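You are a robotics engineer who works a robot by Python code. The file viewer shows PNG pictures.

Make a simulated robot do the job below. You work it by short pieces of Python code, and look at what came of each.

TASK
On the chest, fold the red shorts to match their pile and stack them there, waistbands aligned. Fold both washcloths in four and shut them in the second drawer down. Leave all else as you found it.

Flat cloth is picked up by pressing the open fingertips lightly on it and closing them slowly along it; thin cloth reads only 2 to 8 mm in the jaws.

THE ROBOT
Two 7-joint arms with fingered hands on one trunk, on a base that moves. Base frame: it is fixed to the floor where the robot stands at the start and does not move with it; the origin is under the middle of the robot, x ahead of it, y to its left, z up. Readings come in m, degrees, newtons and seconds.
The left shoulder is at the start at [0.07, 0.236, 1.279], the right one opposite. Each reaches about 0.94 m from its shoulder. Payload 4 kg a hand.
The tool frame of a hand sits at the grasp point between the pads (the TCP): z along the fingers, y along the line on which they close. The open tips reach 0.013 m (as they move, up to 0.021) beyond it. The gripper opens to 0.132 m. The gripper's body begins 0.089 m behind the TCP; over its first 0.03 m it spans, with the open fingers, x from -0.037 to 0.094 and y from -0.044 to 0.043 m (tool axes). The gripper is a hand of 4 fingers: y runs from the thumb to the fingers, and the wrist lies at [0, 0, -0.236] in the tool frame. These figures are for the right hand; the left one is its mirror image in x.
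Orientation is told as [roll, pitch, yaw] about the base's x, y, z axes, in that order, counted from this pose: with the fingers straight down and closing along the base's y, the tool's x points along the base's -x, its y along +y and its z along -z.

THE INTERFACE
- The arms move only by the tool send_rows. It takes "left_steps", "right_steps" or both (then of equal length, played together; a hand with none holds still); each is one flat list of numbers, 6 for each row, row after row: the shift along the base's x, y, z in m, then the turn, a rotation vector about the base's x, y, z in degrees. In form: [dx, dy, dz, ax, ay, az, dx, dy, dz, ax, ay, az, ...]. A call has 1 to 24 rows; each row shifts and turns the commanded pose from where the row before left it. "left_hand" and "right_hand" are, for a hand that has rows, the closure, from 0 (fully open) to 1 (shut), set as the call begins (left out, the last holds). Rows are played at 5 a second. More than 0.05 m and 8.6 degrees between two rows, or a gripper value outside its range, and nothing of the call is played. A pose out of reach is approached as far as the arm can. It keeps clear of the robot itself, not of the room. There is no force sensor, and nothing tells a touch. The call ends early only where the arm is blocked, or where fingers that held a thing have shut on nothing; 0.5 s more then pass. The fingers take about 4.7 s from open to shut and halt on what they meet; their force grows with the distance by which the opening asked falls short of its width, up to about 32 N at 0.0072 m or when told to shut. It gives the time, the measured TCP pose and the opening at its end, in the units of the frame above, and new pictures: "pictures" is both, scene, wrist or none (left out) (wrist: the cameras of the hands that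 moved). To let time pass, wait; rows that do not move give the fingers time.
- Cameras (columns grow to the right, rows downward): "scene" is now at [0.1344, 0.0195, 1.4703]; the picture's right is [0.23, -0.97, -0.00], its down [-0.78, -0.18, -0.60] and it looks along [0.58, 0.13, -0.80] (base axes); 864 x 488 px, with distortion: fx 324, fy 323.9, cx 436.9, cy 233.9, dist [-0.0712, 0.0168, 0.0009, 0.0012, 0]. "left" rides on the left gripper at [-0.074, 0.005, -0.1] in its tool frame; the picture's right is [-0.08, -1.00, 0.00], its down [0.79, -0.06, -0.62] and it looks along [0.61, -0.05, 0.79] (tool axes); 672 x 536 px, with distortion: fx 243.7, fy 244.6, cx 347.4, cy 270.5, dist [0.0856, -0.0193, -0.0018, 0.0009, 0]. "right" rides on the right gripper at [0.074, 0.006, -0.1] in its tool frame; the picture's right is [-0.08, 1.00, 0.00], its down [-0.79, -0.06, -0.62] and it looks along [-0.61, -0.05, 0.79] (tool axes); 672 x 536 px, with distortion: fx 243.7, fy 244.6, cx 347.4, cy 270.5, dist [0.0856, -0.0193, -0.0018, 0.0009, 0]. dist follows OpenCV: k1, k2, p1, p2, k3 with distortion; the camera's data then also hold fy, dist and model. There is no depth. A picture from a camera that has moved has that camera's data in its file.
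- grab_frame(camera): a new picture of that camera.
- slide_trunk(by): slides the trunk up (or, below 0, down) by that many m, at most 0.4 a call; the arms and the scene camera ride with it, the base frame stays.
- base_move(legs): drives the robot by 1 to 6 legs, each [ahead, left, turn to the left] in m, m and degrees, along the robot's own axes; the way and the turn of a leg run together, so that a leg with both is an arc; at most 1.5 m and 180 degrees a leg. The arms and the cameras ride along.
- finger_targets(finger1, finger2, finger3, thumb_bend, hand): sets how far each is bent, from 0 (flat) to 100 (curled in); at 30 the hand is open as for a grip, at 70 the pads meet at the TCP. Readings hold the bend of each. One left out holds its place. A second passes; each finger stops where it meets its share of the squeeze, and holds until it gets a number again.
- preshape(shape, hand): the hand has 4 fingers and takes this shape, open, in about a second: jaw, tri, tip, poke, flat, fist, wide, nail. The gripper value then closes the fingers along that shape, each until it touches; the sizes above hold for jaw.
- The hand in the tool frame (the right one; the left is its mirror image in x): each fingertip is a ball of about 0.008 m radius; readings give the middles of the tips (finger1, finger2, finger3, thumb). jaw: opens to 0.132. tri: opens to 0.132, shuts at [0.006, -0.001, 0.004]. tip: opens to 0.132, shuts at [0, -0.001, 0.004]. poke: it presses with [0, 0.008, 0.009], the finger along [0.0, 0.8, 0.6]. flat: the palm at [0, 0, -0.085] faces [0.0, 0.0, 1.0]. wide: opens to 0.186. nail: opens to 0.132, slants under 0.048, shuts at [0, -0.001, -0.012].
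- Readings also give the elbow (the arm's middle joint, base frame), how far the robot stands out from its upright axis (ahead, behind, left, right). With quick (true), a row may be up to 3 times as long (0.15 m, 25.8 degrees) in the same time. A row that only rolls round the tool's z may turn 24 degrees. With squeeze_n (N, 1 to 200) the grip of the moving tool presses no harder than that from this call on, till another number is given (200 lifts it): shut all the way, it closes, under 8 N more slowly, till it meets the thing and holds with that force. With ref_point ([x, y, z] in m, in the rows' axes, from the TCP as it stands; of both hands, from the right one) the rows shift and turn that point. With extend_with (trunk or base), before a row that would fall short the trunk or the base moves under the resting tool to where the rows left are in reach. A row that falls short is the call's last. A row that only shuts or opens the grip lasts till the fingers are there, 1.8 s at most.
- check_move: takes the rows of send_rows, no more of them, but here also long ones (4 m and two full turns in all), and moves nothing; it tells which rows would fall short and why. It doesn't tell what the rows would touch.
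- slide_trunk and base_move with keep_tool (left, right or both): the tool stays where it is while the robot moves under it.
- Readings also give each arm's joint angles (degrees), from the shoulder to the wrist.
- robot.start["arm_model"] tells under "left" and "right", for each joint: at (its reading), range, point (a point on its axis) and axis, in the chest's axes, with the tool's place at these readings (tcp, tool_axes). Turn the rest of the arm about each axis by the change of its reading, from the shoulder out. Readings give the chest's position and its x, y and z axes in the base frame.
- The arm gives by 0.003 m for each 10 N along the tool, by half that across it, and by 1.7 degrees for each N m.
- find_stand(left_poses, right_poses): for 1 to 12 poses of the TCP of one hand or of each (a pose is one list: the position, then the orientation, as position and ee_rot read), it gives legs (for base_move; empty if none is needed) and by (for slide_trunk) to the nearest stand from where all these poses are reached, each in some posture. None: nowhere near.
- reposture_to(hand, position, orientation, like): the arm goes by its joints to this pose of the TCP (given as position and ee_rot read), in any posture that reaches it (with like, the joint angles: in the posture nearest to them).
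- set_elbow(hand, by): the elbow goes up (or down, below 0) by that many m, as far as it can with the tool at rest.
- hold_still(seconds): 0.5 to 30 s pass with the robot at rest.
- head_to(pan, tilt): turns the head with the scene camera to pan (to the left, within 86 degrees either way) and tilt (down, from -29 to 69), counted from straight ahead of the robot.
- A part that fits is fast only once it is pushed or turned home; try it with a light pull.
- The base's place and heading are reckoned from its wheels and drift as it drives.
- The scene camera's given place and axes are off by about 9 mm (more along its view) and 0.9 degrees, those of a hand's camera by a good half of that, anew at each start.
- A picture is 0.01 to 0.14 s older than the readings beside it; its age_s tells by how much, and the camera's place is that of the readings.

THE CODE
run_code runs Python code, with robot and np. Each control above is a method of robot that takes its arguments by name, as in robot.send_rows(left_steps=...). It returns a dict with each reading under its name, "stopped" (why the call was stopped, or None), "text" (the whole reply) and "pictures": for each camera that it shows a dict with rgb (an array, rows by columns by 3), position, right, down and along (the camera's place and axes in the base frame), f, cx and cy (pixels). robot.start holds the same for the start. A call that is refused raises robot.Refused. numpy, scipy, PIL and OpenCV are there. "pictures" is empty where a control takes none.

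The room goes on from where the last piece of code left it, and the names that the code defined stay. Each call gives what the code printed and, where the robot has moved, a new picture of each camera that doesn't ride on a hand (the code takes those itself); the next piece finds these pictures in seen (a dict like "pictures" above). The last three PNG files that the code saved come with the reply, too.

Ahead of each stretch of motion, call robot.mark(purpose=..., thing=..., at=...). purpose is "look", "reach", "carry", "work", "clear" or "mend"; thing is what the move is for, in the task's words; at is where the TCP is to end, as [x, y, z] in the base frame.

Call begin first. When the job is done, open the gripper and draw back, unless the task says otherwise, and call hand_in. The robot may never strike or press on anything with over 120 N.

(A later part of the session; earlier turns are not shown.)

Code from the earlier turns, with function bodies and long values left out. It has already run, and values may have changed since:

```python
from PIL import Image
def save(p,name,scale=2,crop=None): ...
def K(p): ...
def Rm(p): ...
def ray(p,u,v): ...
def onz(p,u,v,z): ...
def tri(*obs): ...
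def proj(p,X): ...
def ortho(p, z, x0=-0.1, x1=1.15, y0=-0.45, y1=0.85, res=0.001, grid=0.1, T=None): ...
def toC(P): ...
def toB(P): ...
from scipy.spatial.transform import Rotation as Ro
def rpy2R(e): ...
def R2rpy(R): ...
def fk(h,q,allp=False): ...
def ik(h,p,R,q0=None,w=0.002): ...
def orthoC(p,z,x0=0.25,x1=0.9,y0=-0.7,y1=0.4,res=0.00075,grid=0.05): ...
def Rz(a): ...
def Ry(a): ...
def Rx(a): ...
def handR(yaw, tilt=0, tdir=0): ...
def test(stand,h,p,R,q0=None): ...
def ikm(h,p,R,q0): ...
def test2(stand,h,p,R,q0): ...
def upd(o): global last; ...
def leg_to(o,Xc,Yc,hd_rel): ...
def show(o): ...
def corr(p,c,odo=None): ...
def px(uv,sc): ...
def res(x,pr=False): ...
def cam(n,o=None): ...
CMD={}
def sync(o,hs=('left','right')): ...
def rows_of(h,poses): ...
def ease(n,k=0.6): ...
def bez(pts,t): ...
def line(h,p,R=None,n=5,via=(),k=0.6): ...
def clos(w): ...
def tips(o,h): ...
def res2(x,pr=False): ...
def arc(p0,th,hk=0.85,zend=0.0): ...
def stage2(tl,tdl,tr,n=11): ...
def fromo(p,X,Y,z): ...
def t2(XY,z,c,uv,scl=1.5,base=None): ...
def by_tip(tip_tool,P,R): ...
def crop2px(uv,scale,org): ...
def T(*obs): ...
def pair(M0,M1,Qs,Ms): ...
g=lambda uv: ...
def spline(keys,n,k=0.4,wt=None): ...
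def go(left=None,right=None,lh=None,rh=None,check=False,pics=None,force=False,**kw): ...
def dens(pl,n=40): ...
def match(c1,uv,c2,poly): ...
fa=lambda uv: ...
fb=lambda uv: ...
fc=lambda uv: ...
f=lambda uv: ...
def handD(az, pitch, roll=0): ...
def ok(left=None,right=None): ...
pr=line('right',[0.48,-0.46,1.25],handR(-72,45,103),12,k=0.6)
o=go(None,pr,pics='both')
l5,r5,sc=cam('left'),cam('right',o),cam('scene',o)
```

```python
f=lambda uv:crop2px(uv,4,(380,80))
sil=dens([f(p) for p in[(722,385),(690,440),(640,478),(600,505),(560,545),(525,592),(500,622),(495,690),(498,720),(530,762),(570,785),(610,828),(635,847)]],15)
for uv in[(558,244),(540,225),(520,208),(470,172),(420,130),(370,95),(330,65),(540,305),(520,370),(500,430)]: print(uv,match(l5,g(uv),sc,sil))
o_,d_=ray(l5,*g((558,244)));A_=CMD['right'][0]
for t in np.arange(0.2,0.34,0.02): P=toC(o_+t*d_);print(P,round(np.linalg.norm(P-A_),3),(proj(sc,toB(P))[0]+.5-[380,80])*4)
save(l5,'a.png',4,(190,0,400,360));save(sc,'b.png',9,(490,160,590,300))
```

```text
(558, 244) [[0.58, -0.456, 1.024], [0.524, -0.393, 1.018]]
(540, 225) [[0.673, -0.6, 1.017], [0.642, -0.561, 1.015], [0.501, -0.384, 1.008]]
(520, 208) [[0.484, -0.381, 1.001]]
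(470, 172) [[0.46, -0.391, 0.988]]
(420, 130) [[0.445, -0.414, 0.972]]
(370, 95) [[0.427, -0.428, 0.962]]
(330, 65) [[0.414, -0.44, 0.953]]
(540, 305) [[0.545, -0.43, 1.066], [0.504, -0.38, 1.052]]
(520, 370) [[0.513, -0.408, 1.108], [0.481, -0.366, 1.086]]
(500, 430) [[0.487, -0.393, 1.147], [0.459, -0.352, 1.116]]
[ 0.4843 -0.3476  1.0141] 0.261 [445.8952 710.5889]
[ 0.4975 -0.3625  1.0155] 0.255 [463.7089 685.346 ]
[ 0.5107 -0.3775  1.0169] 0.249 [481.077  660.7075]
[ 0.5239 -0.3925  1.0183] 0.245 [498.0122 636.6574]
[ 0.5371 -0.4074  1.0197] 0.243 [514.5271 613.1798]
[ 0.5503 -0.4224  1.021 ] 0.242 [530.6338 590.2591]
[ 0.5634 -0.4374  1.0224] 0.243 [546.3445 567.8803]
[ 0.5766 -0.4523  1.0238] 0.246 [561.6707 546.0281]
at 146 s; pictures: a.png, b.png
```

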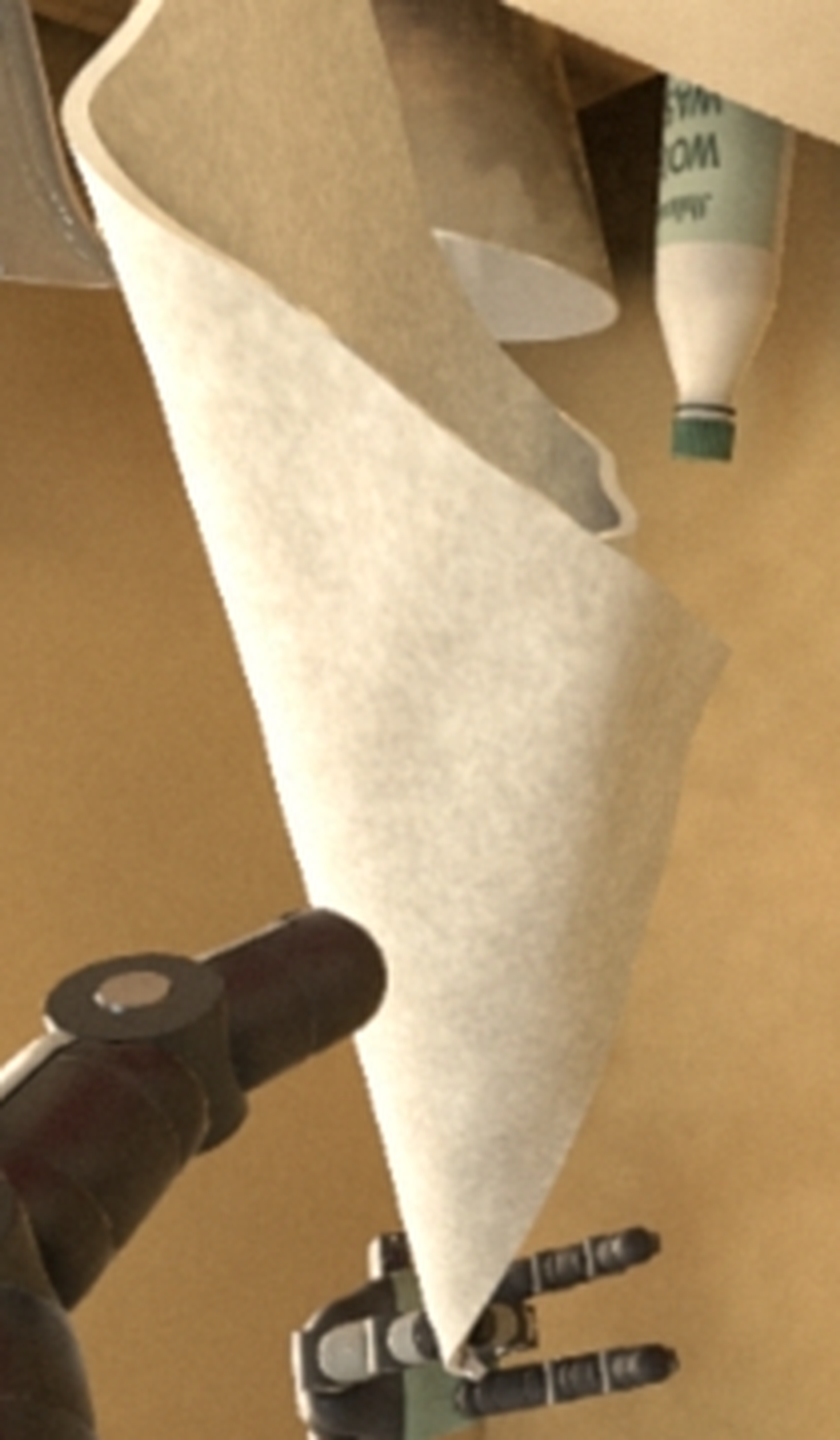

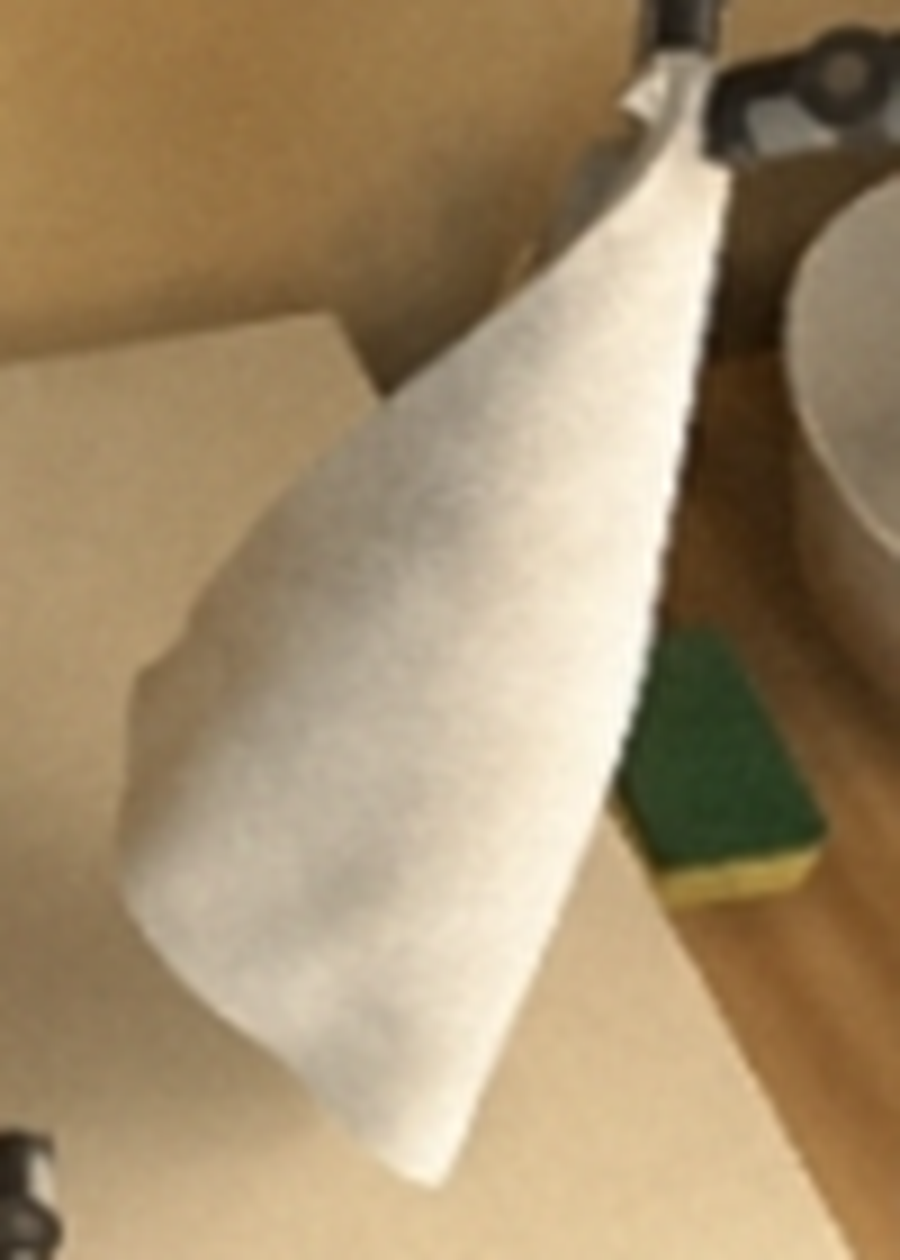

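```python
n=18;tR=np.array([0.545,-0.42,1.25]);p0=CMD['right'][0]
pr=[(p0+(tR-p0)*t,handR(-72+127*t,45-20*min(1,t*1.6),103+127*t+60*min(1,t*1.6))) for t in ease(n,0.5)]
print(ok(None,pr))
Rf=handR(55,25,-70)
def path2(h,P,Ra,Rb,yaw0,yaw1,n,k=0.5,via=()):
    # turn by yaw, with the lean going straight from one to the other
    la=Ro.from_matrix(Ra@handR(yaw0).T).as_rotvec();lb=Ro.from_matrix(Rb@handR(yaw1).T).as_rotvec()
    return [(bez([CMD[h][0],*via,P],t),Ro.from_rotvec(la+(lb-la)*t).as_matrix()@handR(yaw0+(yaw1-yaw0)*t)) for t in ease(n,k)]
pr2=path2('right',tR,CMD['right'][1],Rf,-72,55,22,0.4);print(ok(None,pr2));go(None,pr2,check=True)
```

```text
right hand would fall short: row 3, 4, 5, 6, 7, 8, 9, 10, 11, 12, 13, 14, 15, 16, 17, 18 (row 3: joint 3 at it
every row is in reach
right_steps 22 rows, max step [0.004 8.136]
every row is in reach
right fingertips at the last pose, as now bent (base frame): [[0.615, 0.029, 1.228], [0.678, 0.063, 1.242], [0.609, 0.074, 1.217], [0.689, 0.066, 1.252]]
at 148 s; pictures: scene
```

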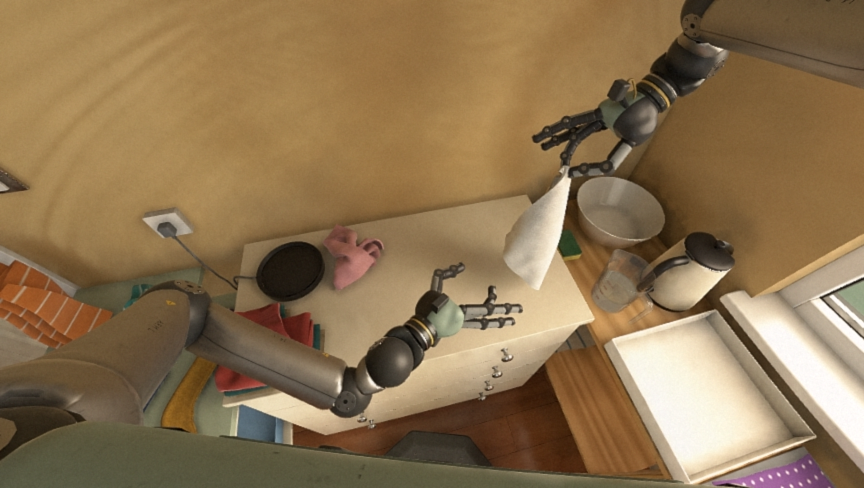

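```python
o=go(None,pr2,pics='both');show(o)
l5,r5,sc=cam('left'),cam('right',o),cam('scene',o)
save(sc,'s.png',5,(410,120,650,350));save(l5,'l.png',1.5); save(r5,'r.png',1.5)
```

```text
right at [ 0.5462 -0.4158  1.2509] err mm [1.2 4.2 0.9] deg [2.1 0.9 0. ] w 0.0 bend [26.0, 68.0, 25.0, 74.0] t 153.1
left C [ 0.4223 -0.2858  1.0495] rpyC [ -0.2  80.1 124.9] w 0.0598 bend [1.0, 52.0, 1.0, 52.0] q [46.0, 32.9, -117.9, 116.1, 63.1, -28.6, -58.6]
right C [ 0.5462 -0.4158  1.2509] rpyC [-18.8  12.9  52.9] w 0.0 bend [26.0, 68.0, 25.0, 74.0] q [130.9, 3.0, -132.8, 86.5, -69.6, 25.3, -0.7]
t 153.1 base C [-0.0095 -0.0964] -18.4 chest z 1.4175
at 153 s; pictures: scene, s.png, l.png, r.png
```

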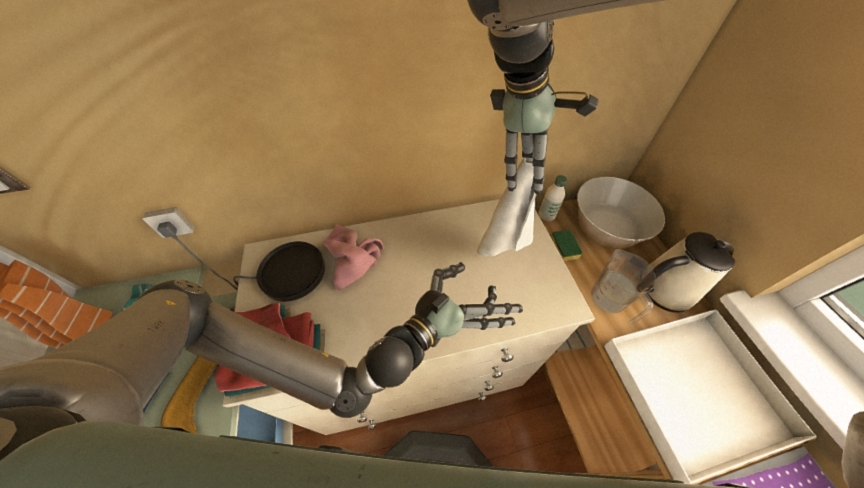

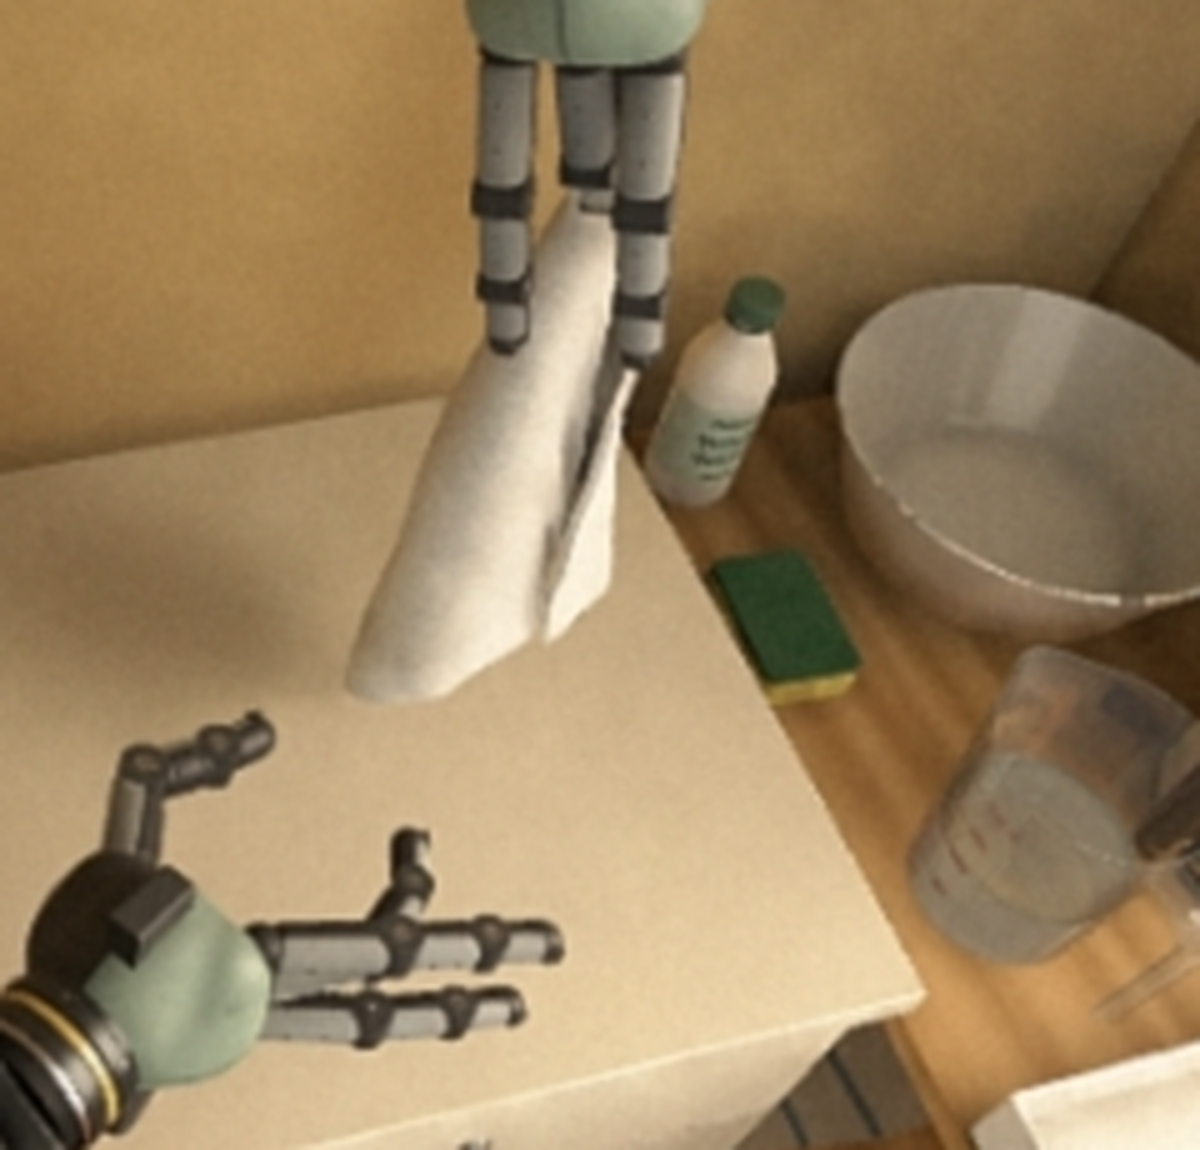

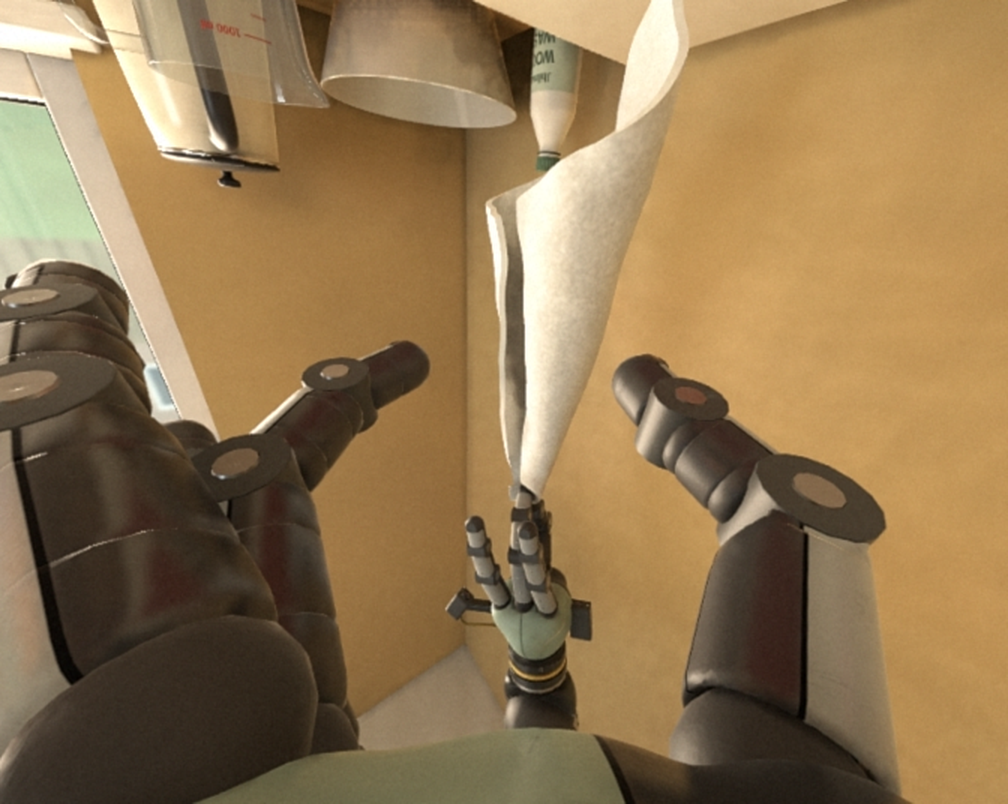

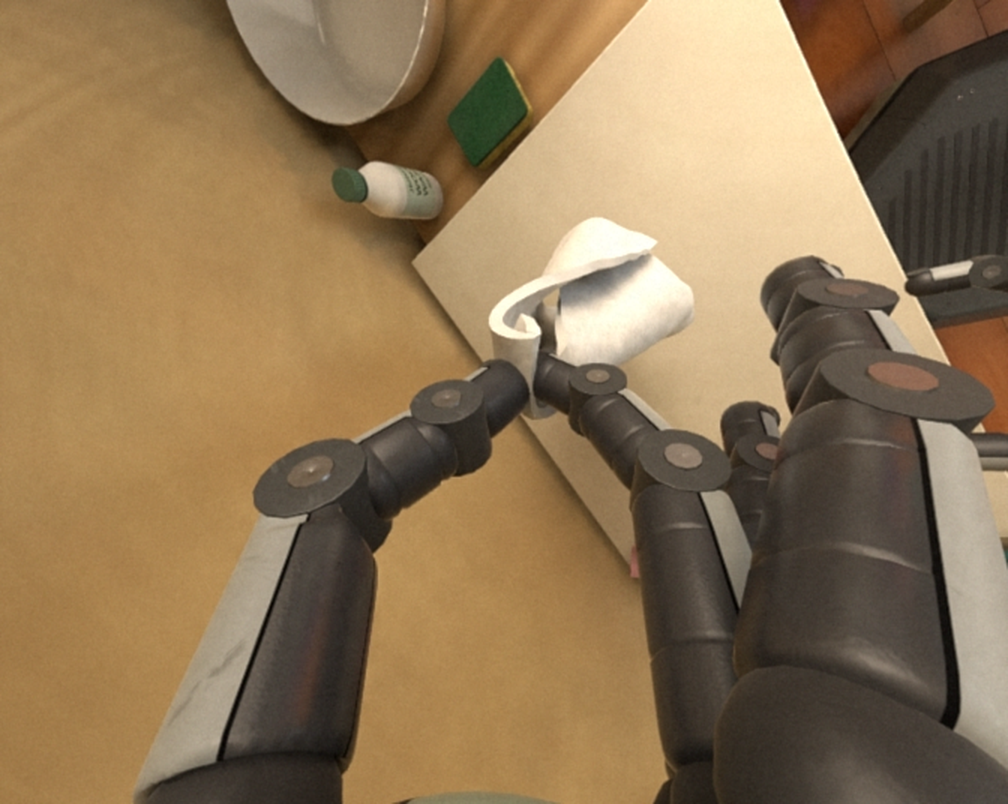

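```python
l5,r5,sc=cam('left'),cam('right'),cam('scene')
save(sc,'s.png',10,(470,200,550,270));save(l5,'l.png',6,(290,60,450,220)); save(r5,'r.png',8,(350,125,480,255))
```

```text
at 157 s; pictures: s.png, l.png, r.png
```

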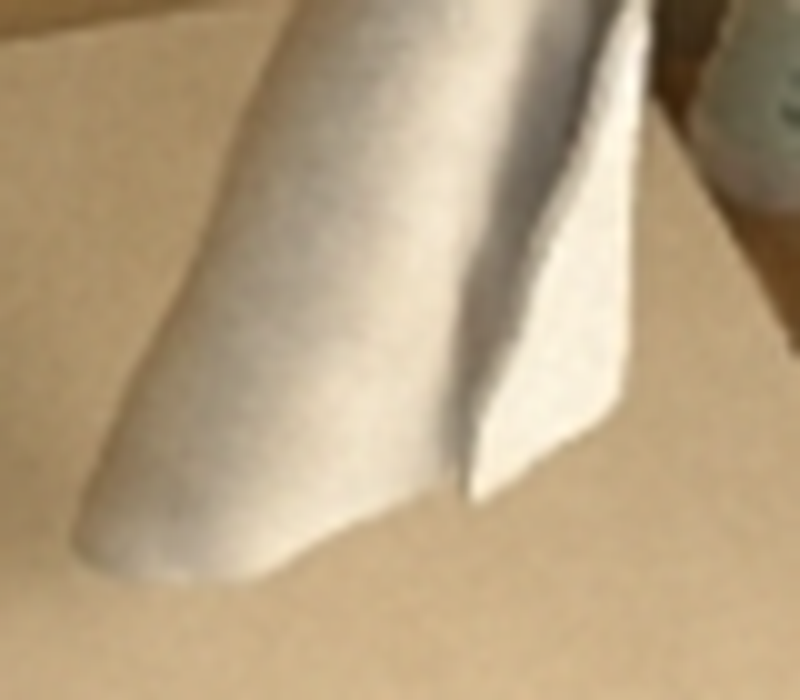

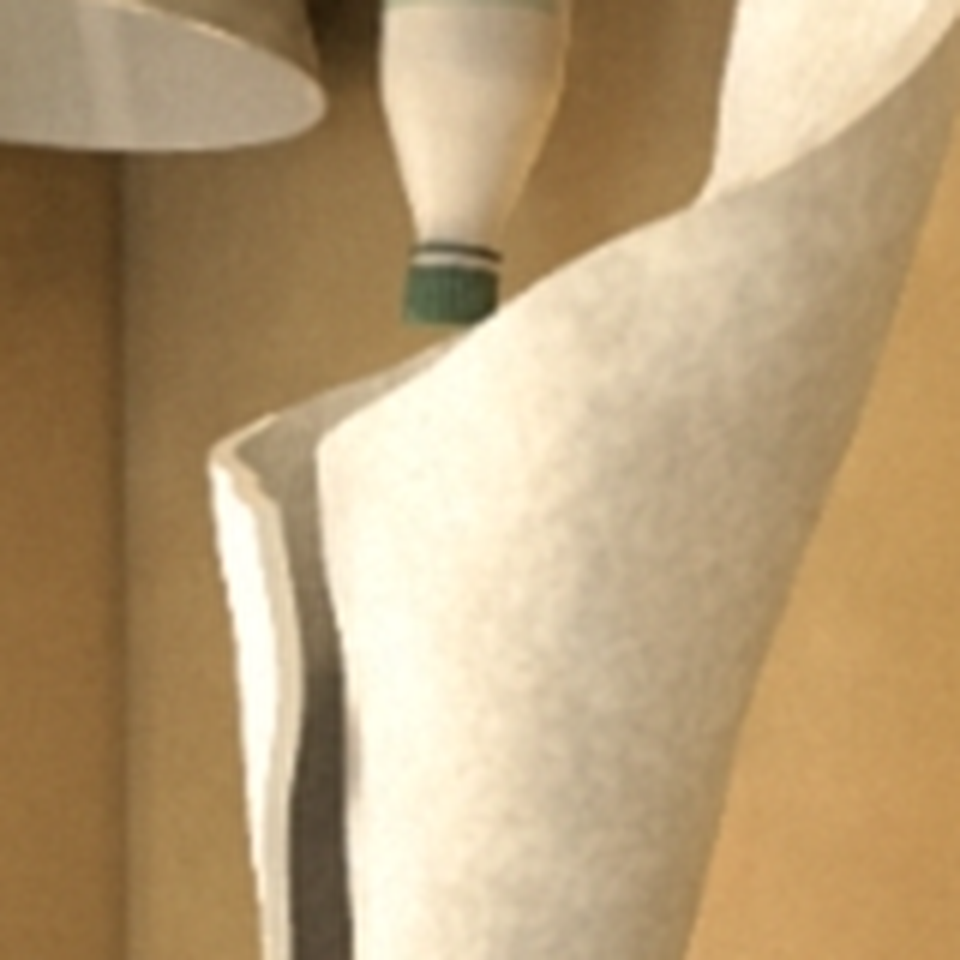

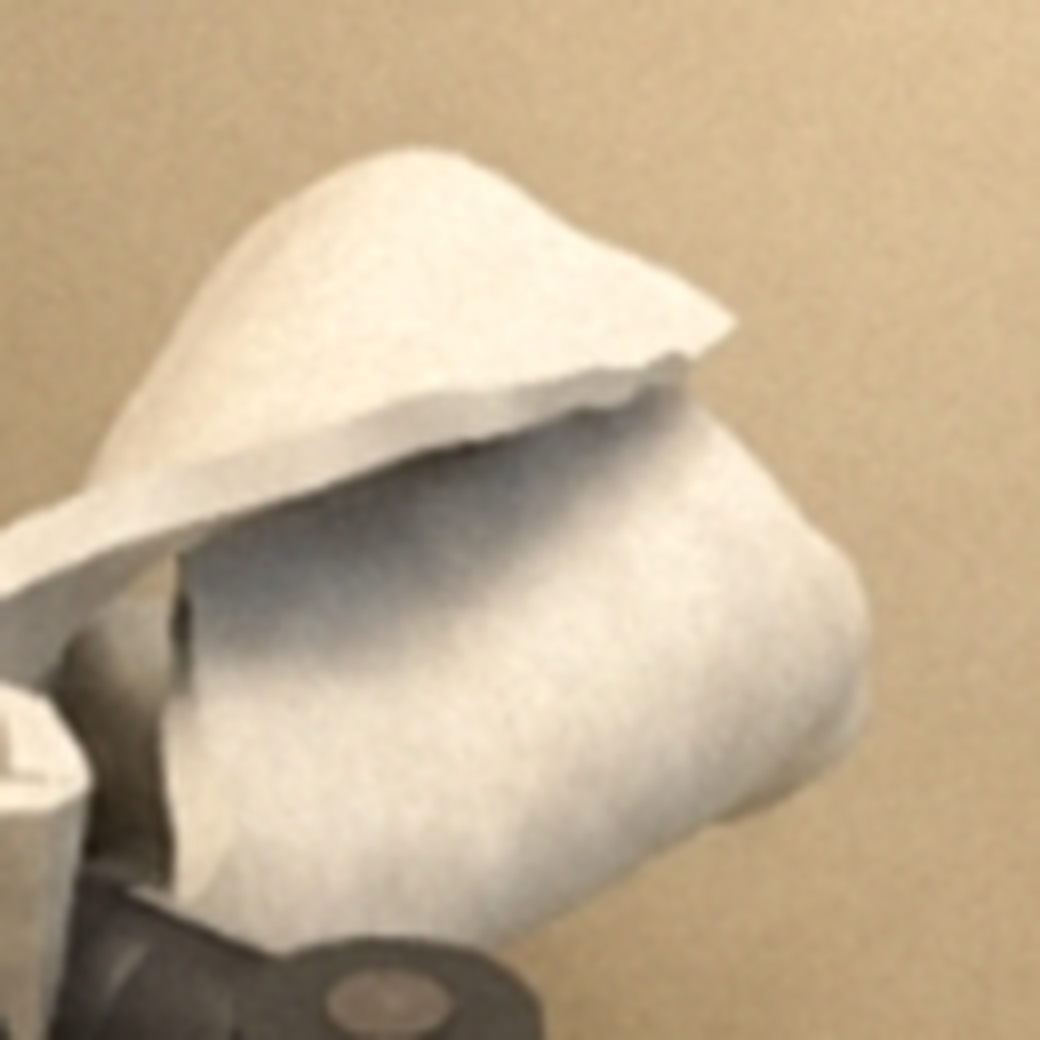

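```python
l6=cam('left'); r6=cam('right'); s6=cam('scene')
save(l6,'l6.png',1.5); save(r6,'r6.png',1.5); save(s6,'s6.png',1.5)
show(last)
```

```text
left C [ 0.4223 -0.2858  1.0495] rpyC [ -0.2  80.1 124.9] w 0.0598 bend [1.0, 52.0, 1.0, 52.0] q [46.0, 32.9, -117.9, 116.1, 63.1, -28.6, -58.6]
right C [ 0.5462 -0.4158  1.2509] rpyC [-18.8  12.9  52.9] w 0.0 bend [26.0, 68.0, 25.0, 74.0] q [130.9, 3.0, -132.8, 86.5, -69.6, 25.3, -0.7]
t 153.1 base C [-0.0095 -0.0964] -18.4 chest z 1.4175
at 160 s; pictures: l6.png, r6.png, s6.png
```

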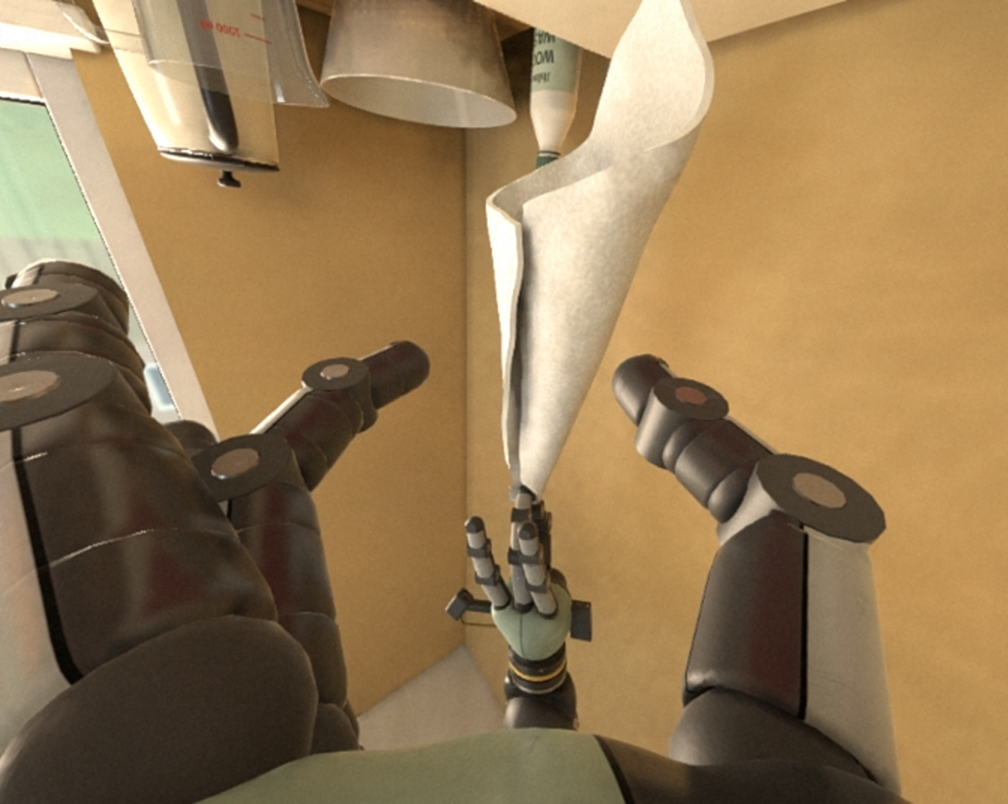

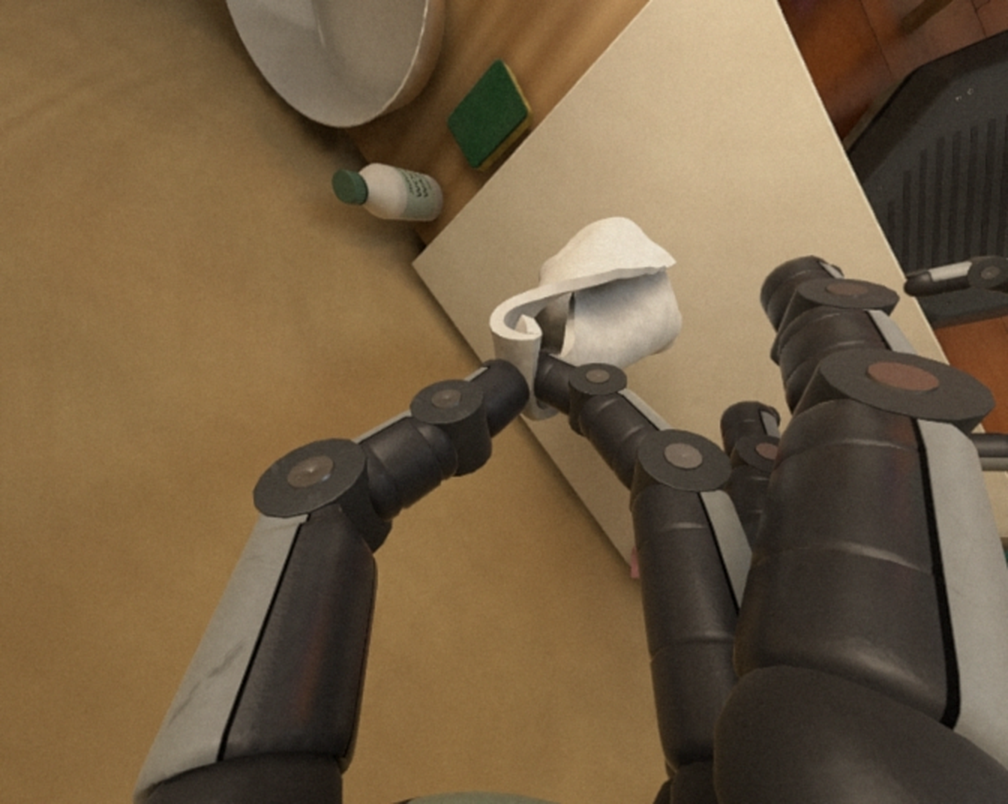

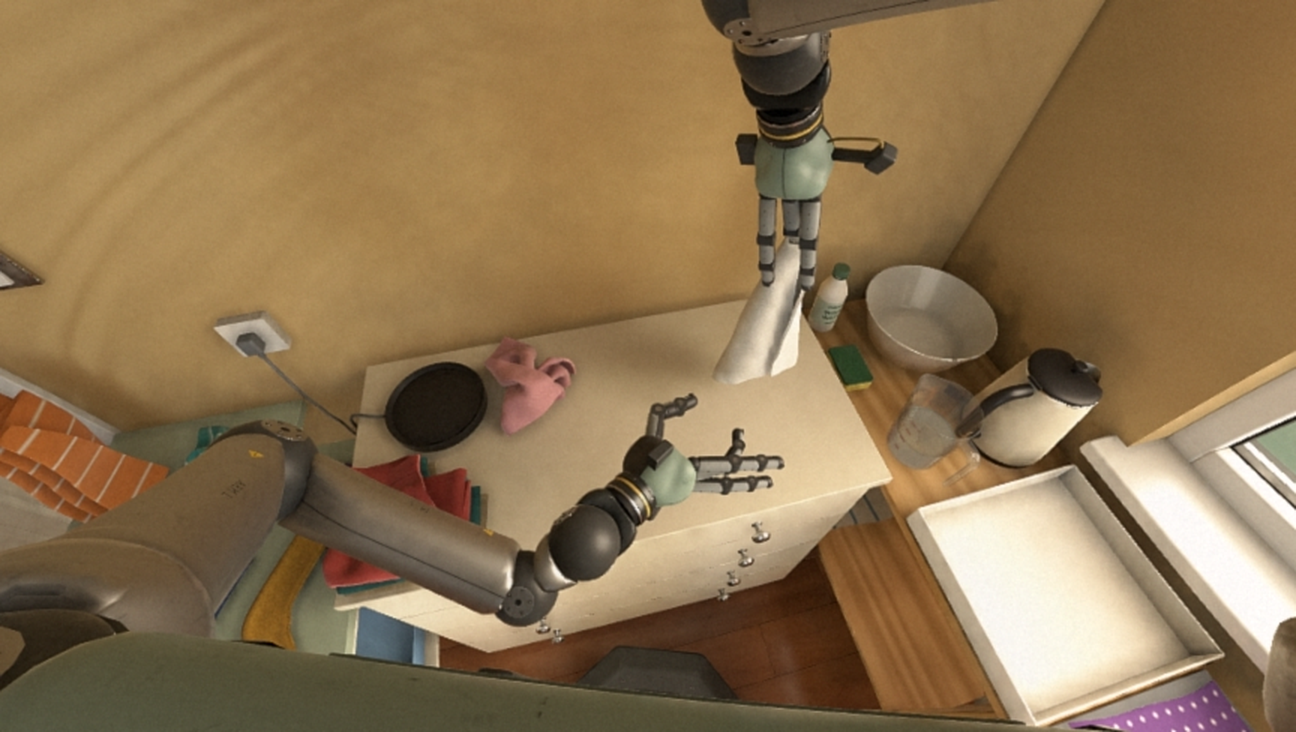

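```python
save(l6,'l6.png',6,(290,60,450,220)); save(r6,'r6.png',8,(350,125,470,255)); save(s6,'s6.png',10,(470,180,560,270))
print(T((l5,crop2px((215,465),6,(290,60))),(sc,crop2px((474,502),10,(470,200))),(r5,crop2px((738,320),8,(350,125)))))
print(tips(last,'left'))
```

```text
(array([ 0.4952, -0.4181,  1.0019]), [0.0062, 0.0028, 0.0035])
[[ 0.3297 -0.3316  1.0283]
 [ 0.3939 -0.3114  1.048 ]
 [ 0.3334 -0.3384  1.0747]
 [ 0.4565 -0.2665  1.049 ]]
at 160 s; pictures: l6.png, r6.png, s6.png
```

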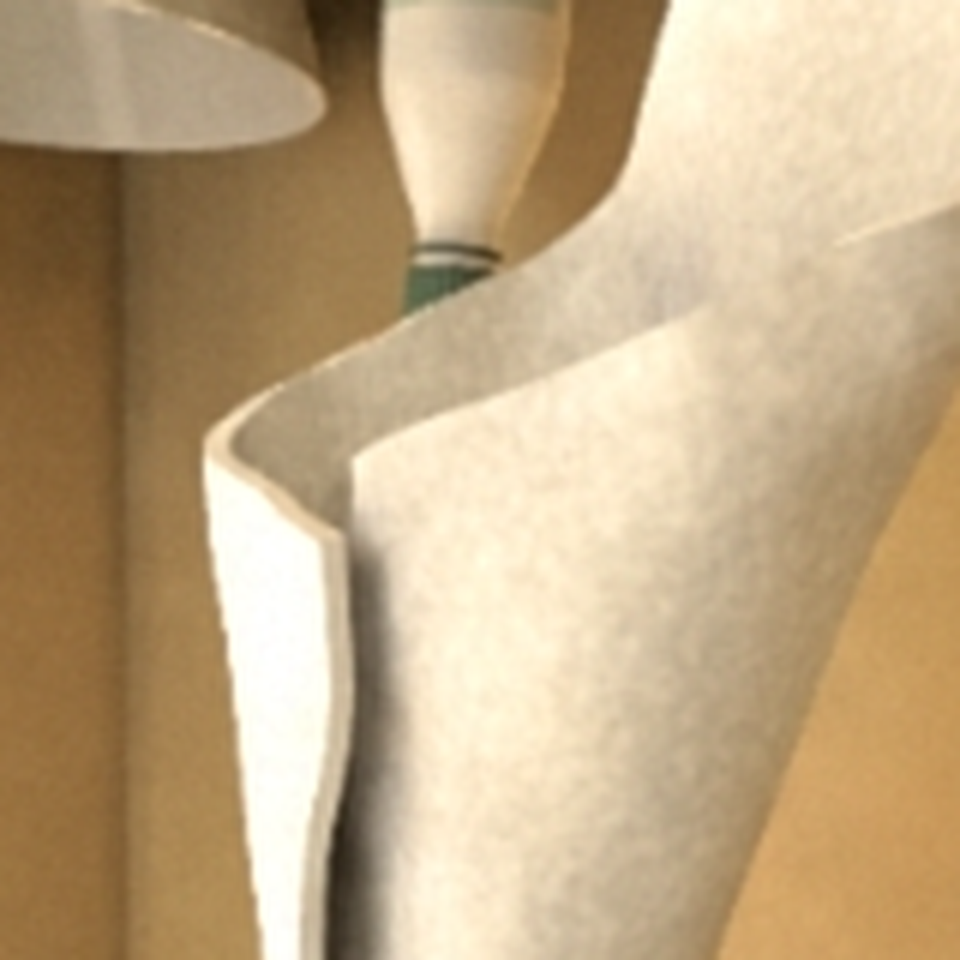

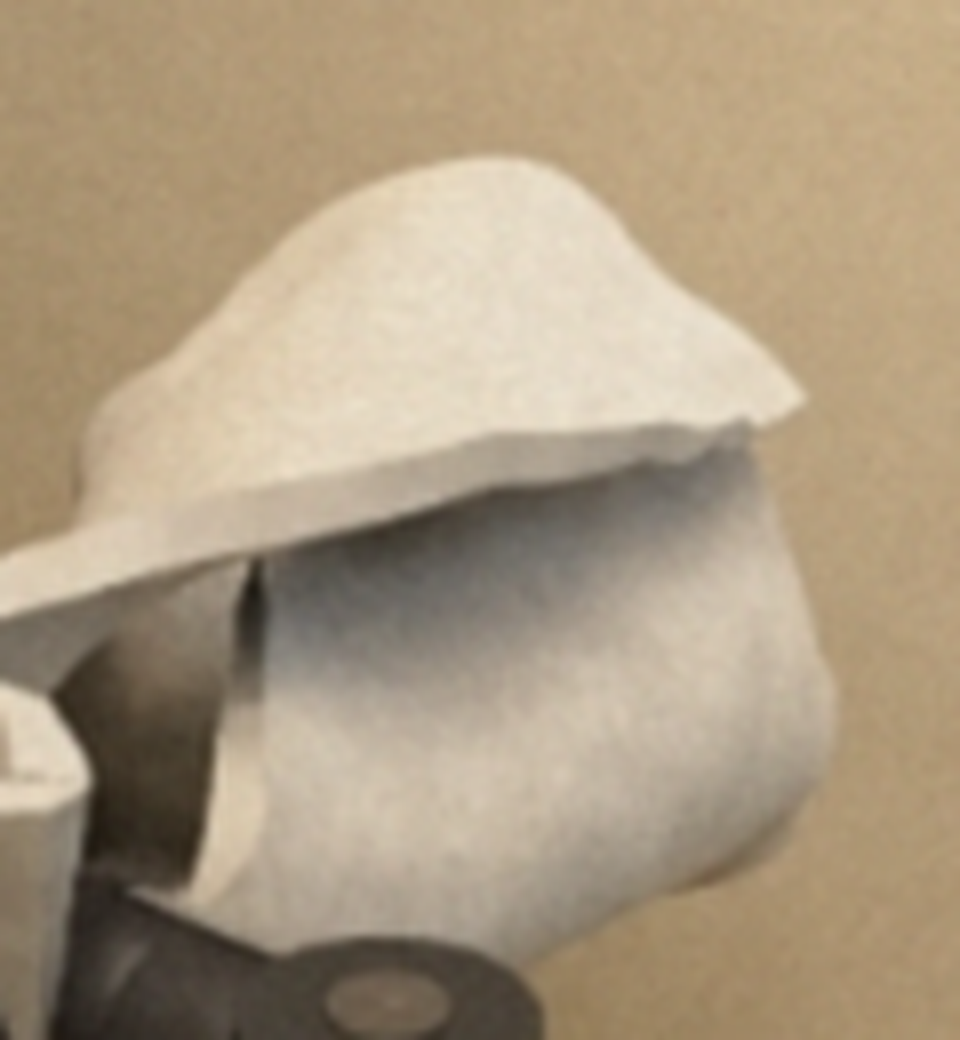

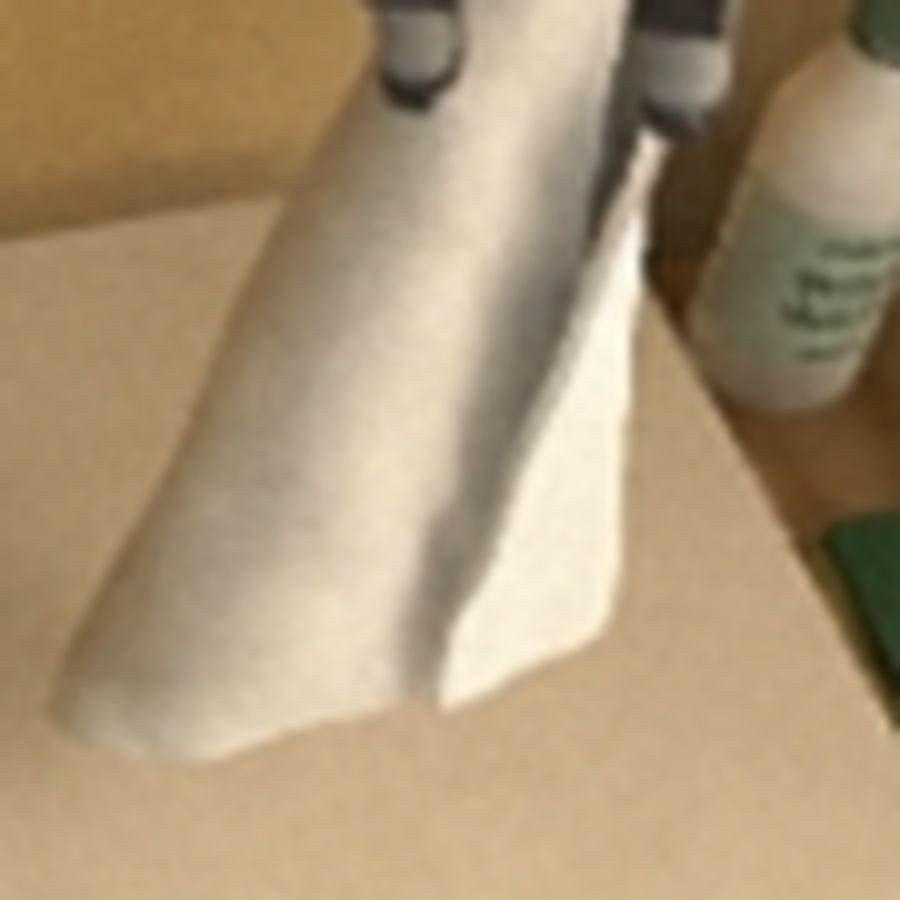

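```python
L=lambda uv:crop2px(uv,6,(290,60)); Rr=lambda uv:crop2px(uv,8,(350,125)); S=lambda uv:crop2px(uv,10,(470,180))
print('D',T((l6,L((335,538))),(s6,S((443,712))),(r6,Rr((803,400)))))
print('D l-s',T((l6,L((335,538))),(s6,S((443,712)))))
print('D l-r',T((l6,L((335,538))),(r6,Rr((803,400)))))
print('bulge',T((l6,L((210,450))),(s6,S((607,630))),(r6,Rr((530,160)))))
ims=[]
import time
for i in range(4):
    c=cam('left'); ims.append(c['rgb'][60:220,290:450]); time.sleep(0.15)
Image.fromarray(np.hstack(ims)).resize((1600,400),Image.LANCZOS).save('sw.png')
```

```text
D (array([ 0.4959, -0.4027,  1.0087]), [0.0035, 0.0044, 0.0012])
D l-s (array([ 0.4965, -0.4041,  1.0082]), [0.0039, 0.0039])
D l-r (array([ 0.4972, -0.4007,  1.0089]), [0.0014, 0.0014])
bulge (array([ 0.511 , -0.4556,  0.9996]), [0.0011, 0.0011, 0.0015])
at 162 s; pictures: sw.png
```

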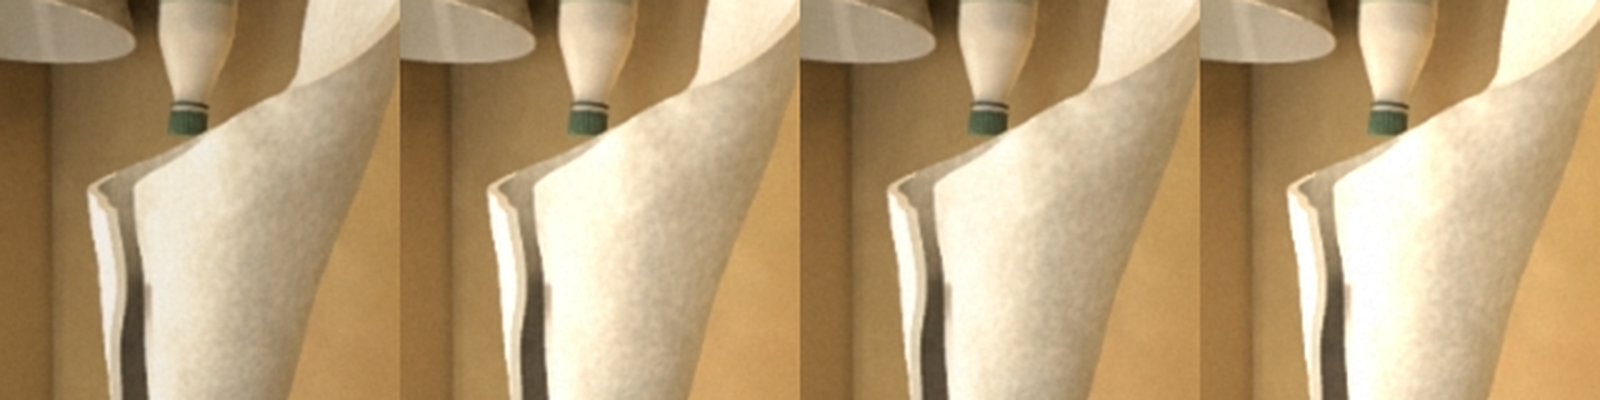

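```python
o=robot.hold_still(seconds=3)
ims=[]
for i in range(4):
    c=cam('left'); ims.append(c['rgb'][60:220,290:450]); time.sleep(0.2)
Image.fromarray(np.hstack(ims)).resize((1600,400),Image.LANCZOS).save('sw.png')
l6=cam('left'); r6=cam('right'); s6=cam('scene')
im=Image.new('RGB',(1800,720))
im.paste(Image.fromarray(l6['rgb']).crop((290,60,450,220)).resize((640,640),Image.LANCZOS),(0,0))
im.paste(Image.fromarray(r6['rgb']).crop((350,125,470,255)).resize((600,650),Image.LANCZOS),(640,0))
im.paste(Image.fromarray(s6['rgb']).crop((470,180,560,270)).resize((540,540),Image.LANCZOS),(1240,0))
im.save('tri.png'); show(o)
```

```text
left C [ 0.4224 -0.286   1.0496] rpyC [ -0.3  80.1 124.7] w 0.0598 bend [1.0, 52.0, 1.0, 52.0] q [46.0, 32.9, -117.9, 116.1, 63.1, -28.6, -58.6]
right C [ 0.5458 -0.4165  1.2512] rpyC [-18.8  13.   52.8] w 0.0 bend [26.0, 68.0, 25.0, 74.0] q [130.9, 2.9, -132.8, 86.4, -69.7, 25.4, -0.7]
t 165.5 base C [-0.0095 -0.0964] -18.4 chest z 1.4175
at 166 s; pictures: scene, sw.png, tri.png
```

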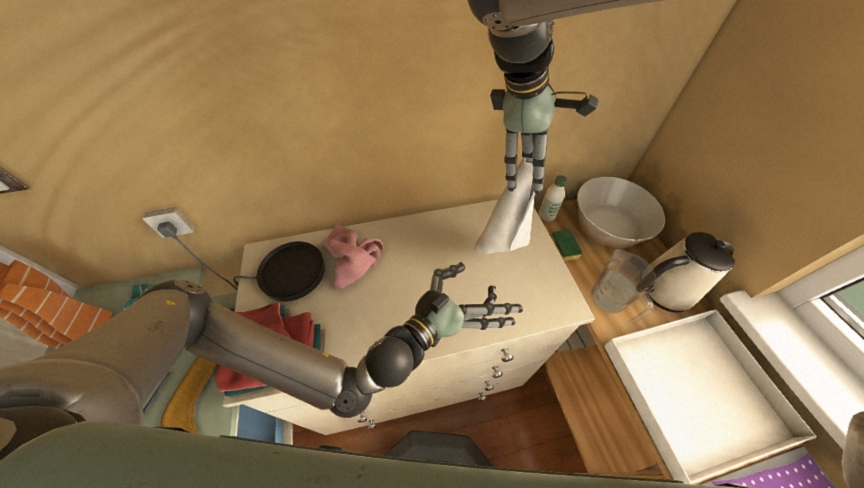

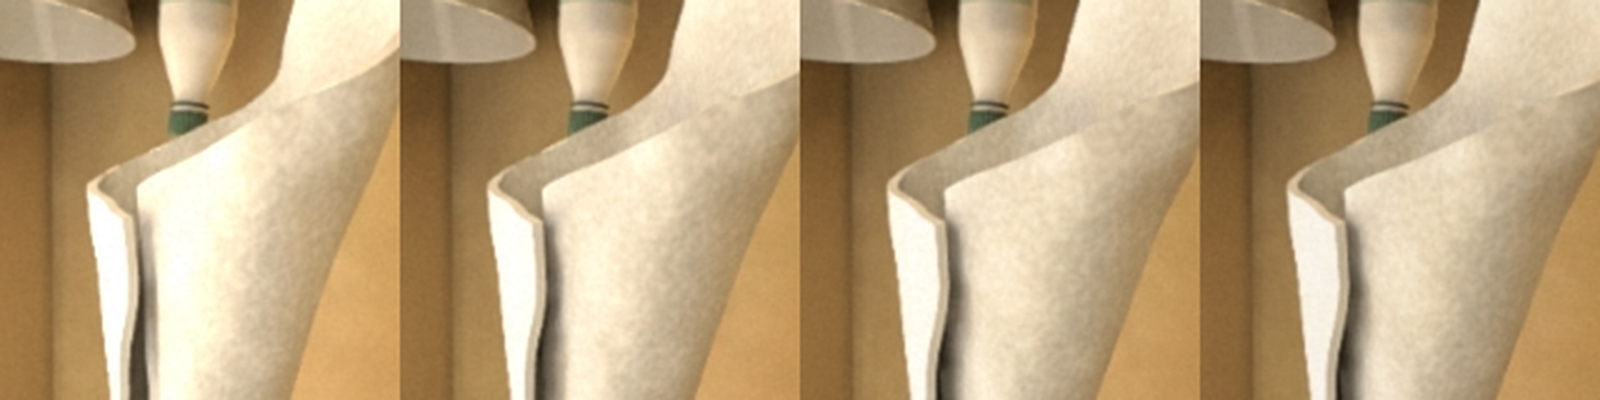

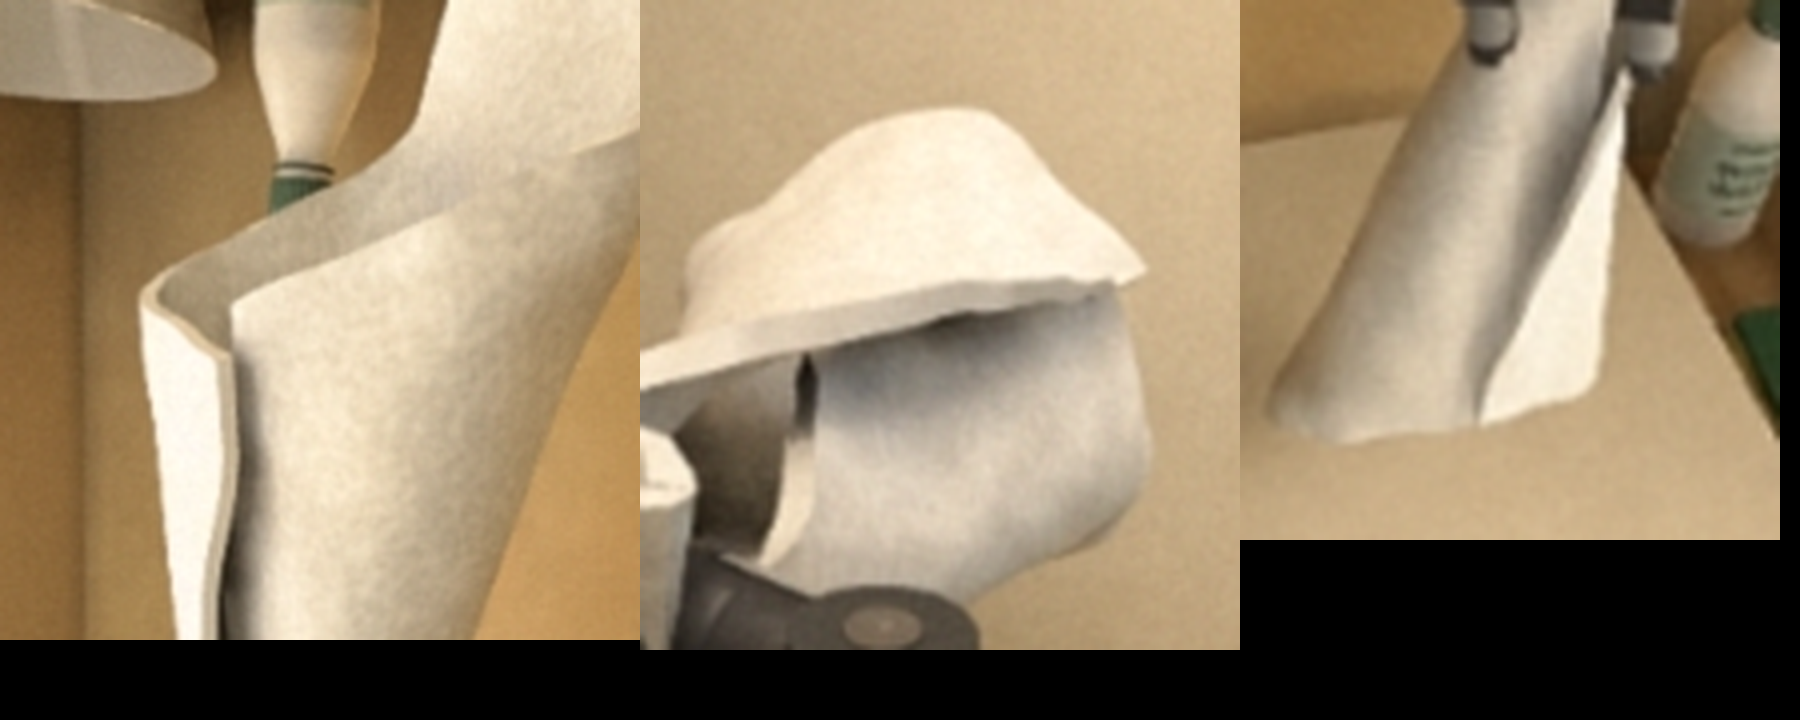

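```python
L=lambda uv:crop2px(uv,4,(290,60)); Rr=lambda uv:crop2px(np.array(uv)-(640,0),5,(350,125)); S=lambda uv:crop2px(np.array(uv)-(1240,0),6,(470,180))
print('D',T((l6,L((226,358))),(s6,S((1480,425))),(r6,Rr((1146,268)))))
print('bulge',T((l6,L((145,295))),(s6,S((1592,388))),(r6,Rr((975,110)))))
polyL=dens([L(p) for p in [(235,303),(330,265),(440,215),(550,165),(640,133)]])
for q in [(1115,290),(1135,370),(1150,450),(1135,510),(1080,555)]:
    print('r',q,match(r6,Rr(q),l6,polyL))
for q in [(1470,424),(1420,432),(1340,442),(1290,425)]:
    print('s',q,match(s6,S(q),l6,polyL))
print(toC(l6['position']),toC(r6['position']),toC(s6['position']))
```

```text
D (array([ 0.4968, -0.3969,  1.0083]), [0.0004, 0.0007, 0.0005])
bulge (array([ 0.5105, -0.452 ,  0.9974]), [0.0012, 0.0011, 0.0017])
r (1115, 290) [[0.506, -0.396, 0.996]]
r (1135, 370) [[0.511, -0.374, 0.988]]
r (1150, 450) [[0.518, -0.352, 0.98]]
r (1135, 510) [[0.53, -0.338, 0.972]]
r (1080, 555) []
s (1470, 424) [[0.505, -0.398, 0.996]]
s (1420, 432) [[0.509, -0.38, 0.991]]
s (1340, 442) [[0.519, -0.351, 0.979]]
s (1290, 425) [[0.537, -0.337, 0.97]]
[ 0.3527 -0.1969  1.0004] [ 0.4882 -0.4286  1.3507] [ 0.1217 -0.1364  1.6212]
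at 166 s; pictures: none, as the robot has not moved
```

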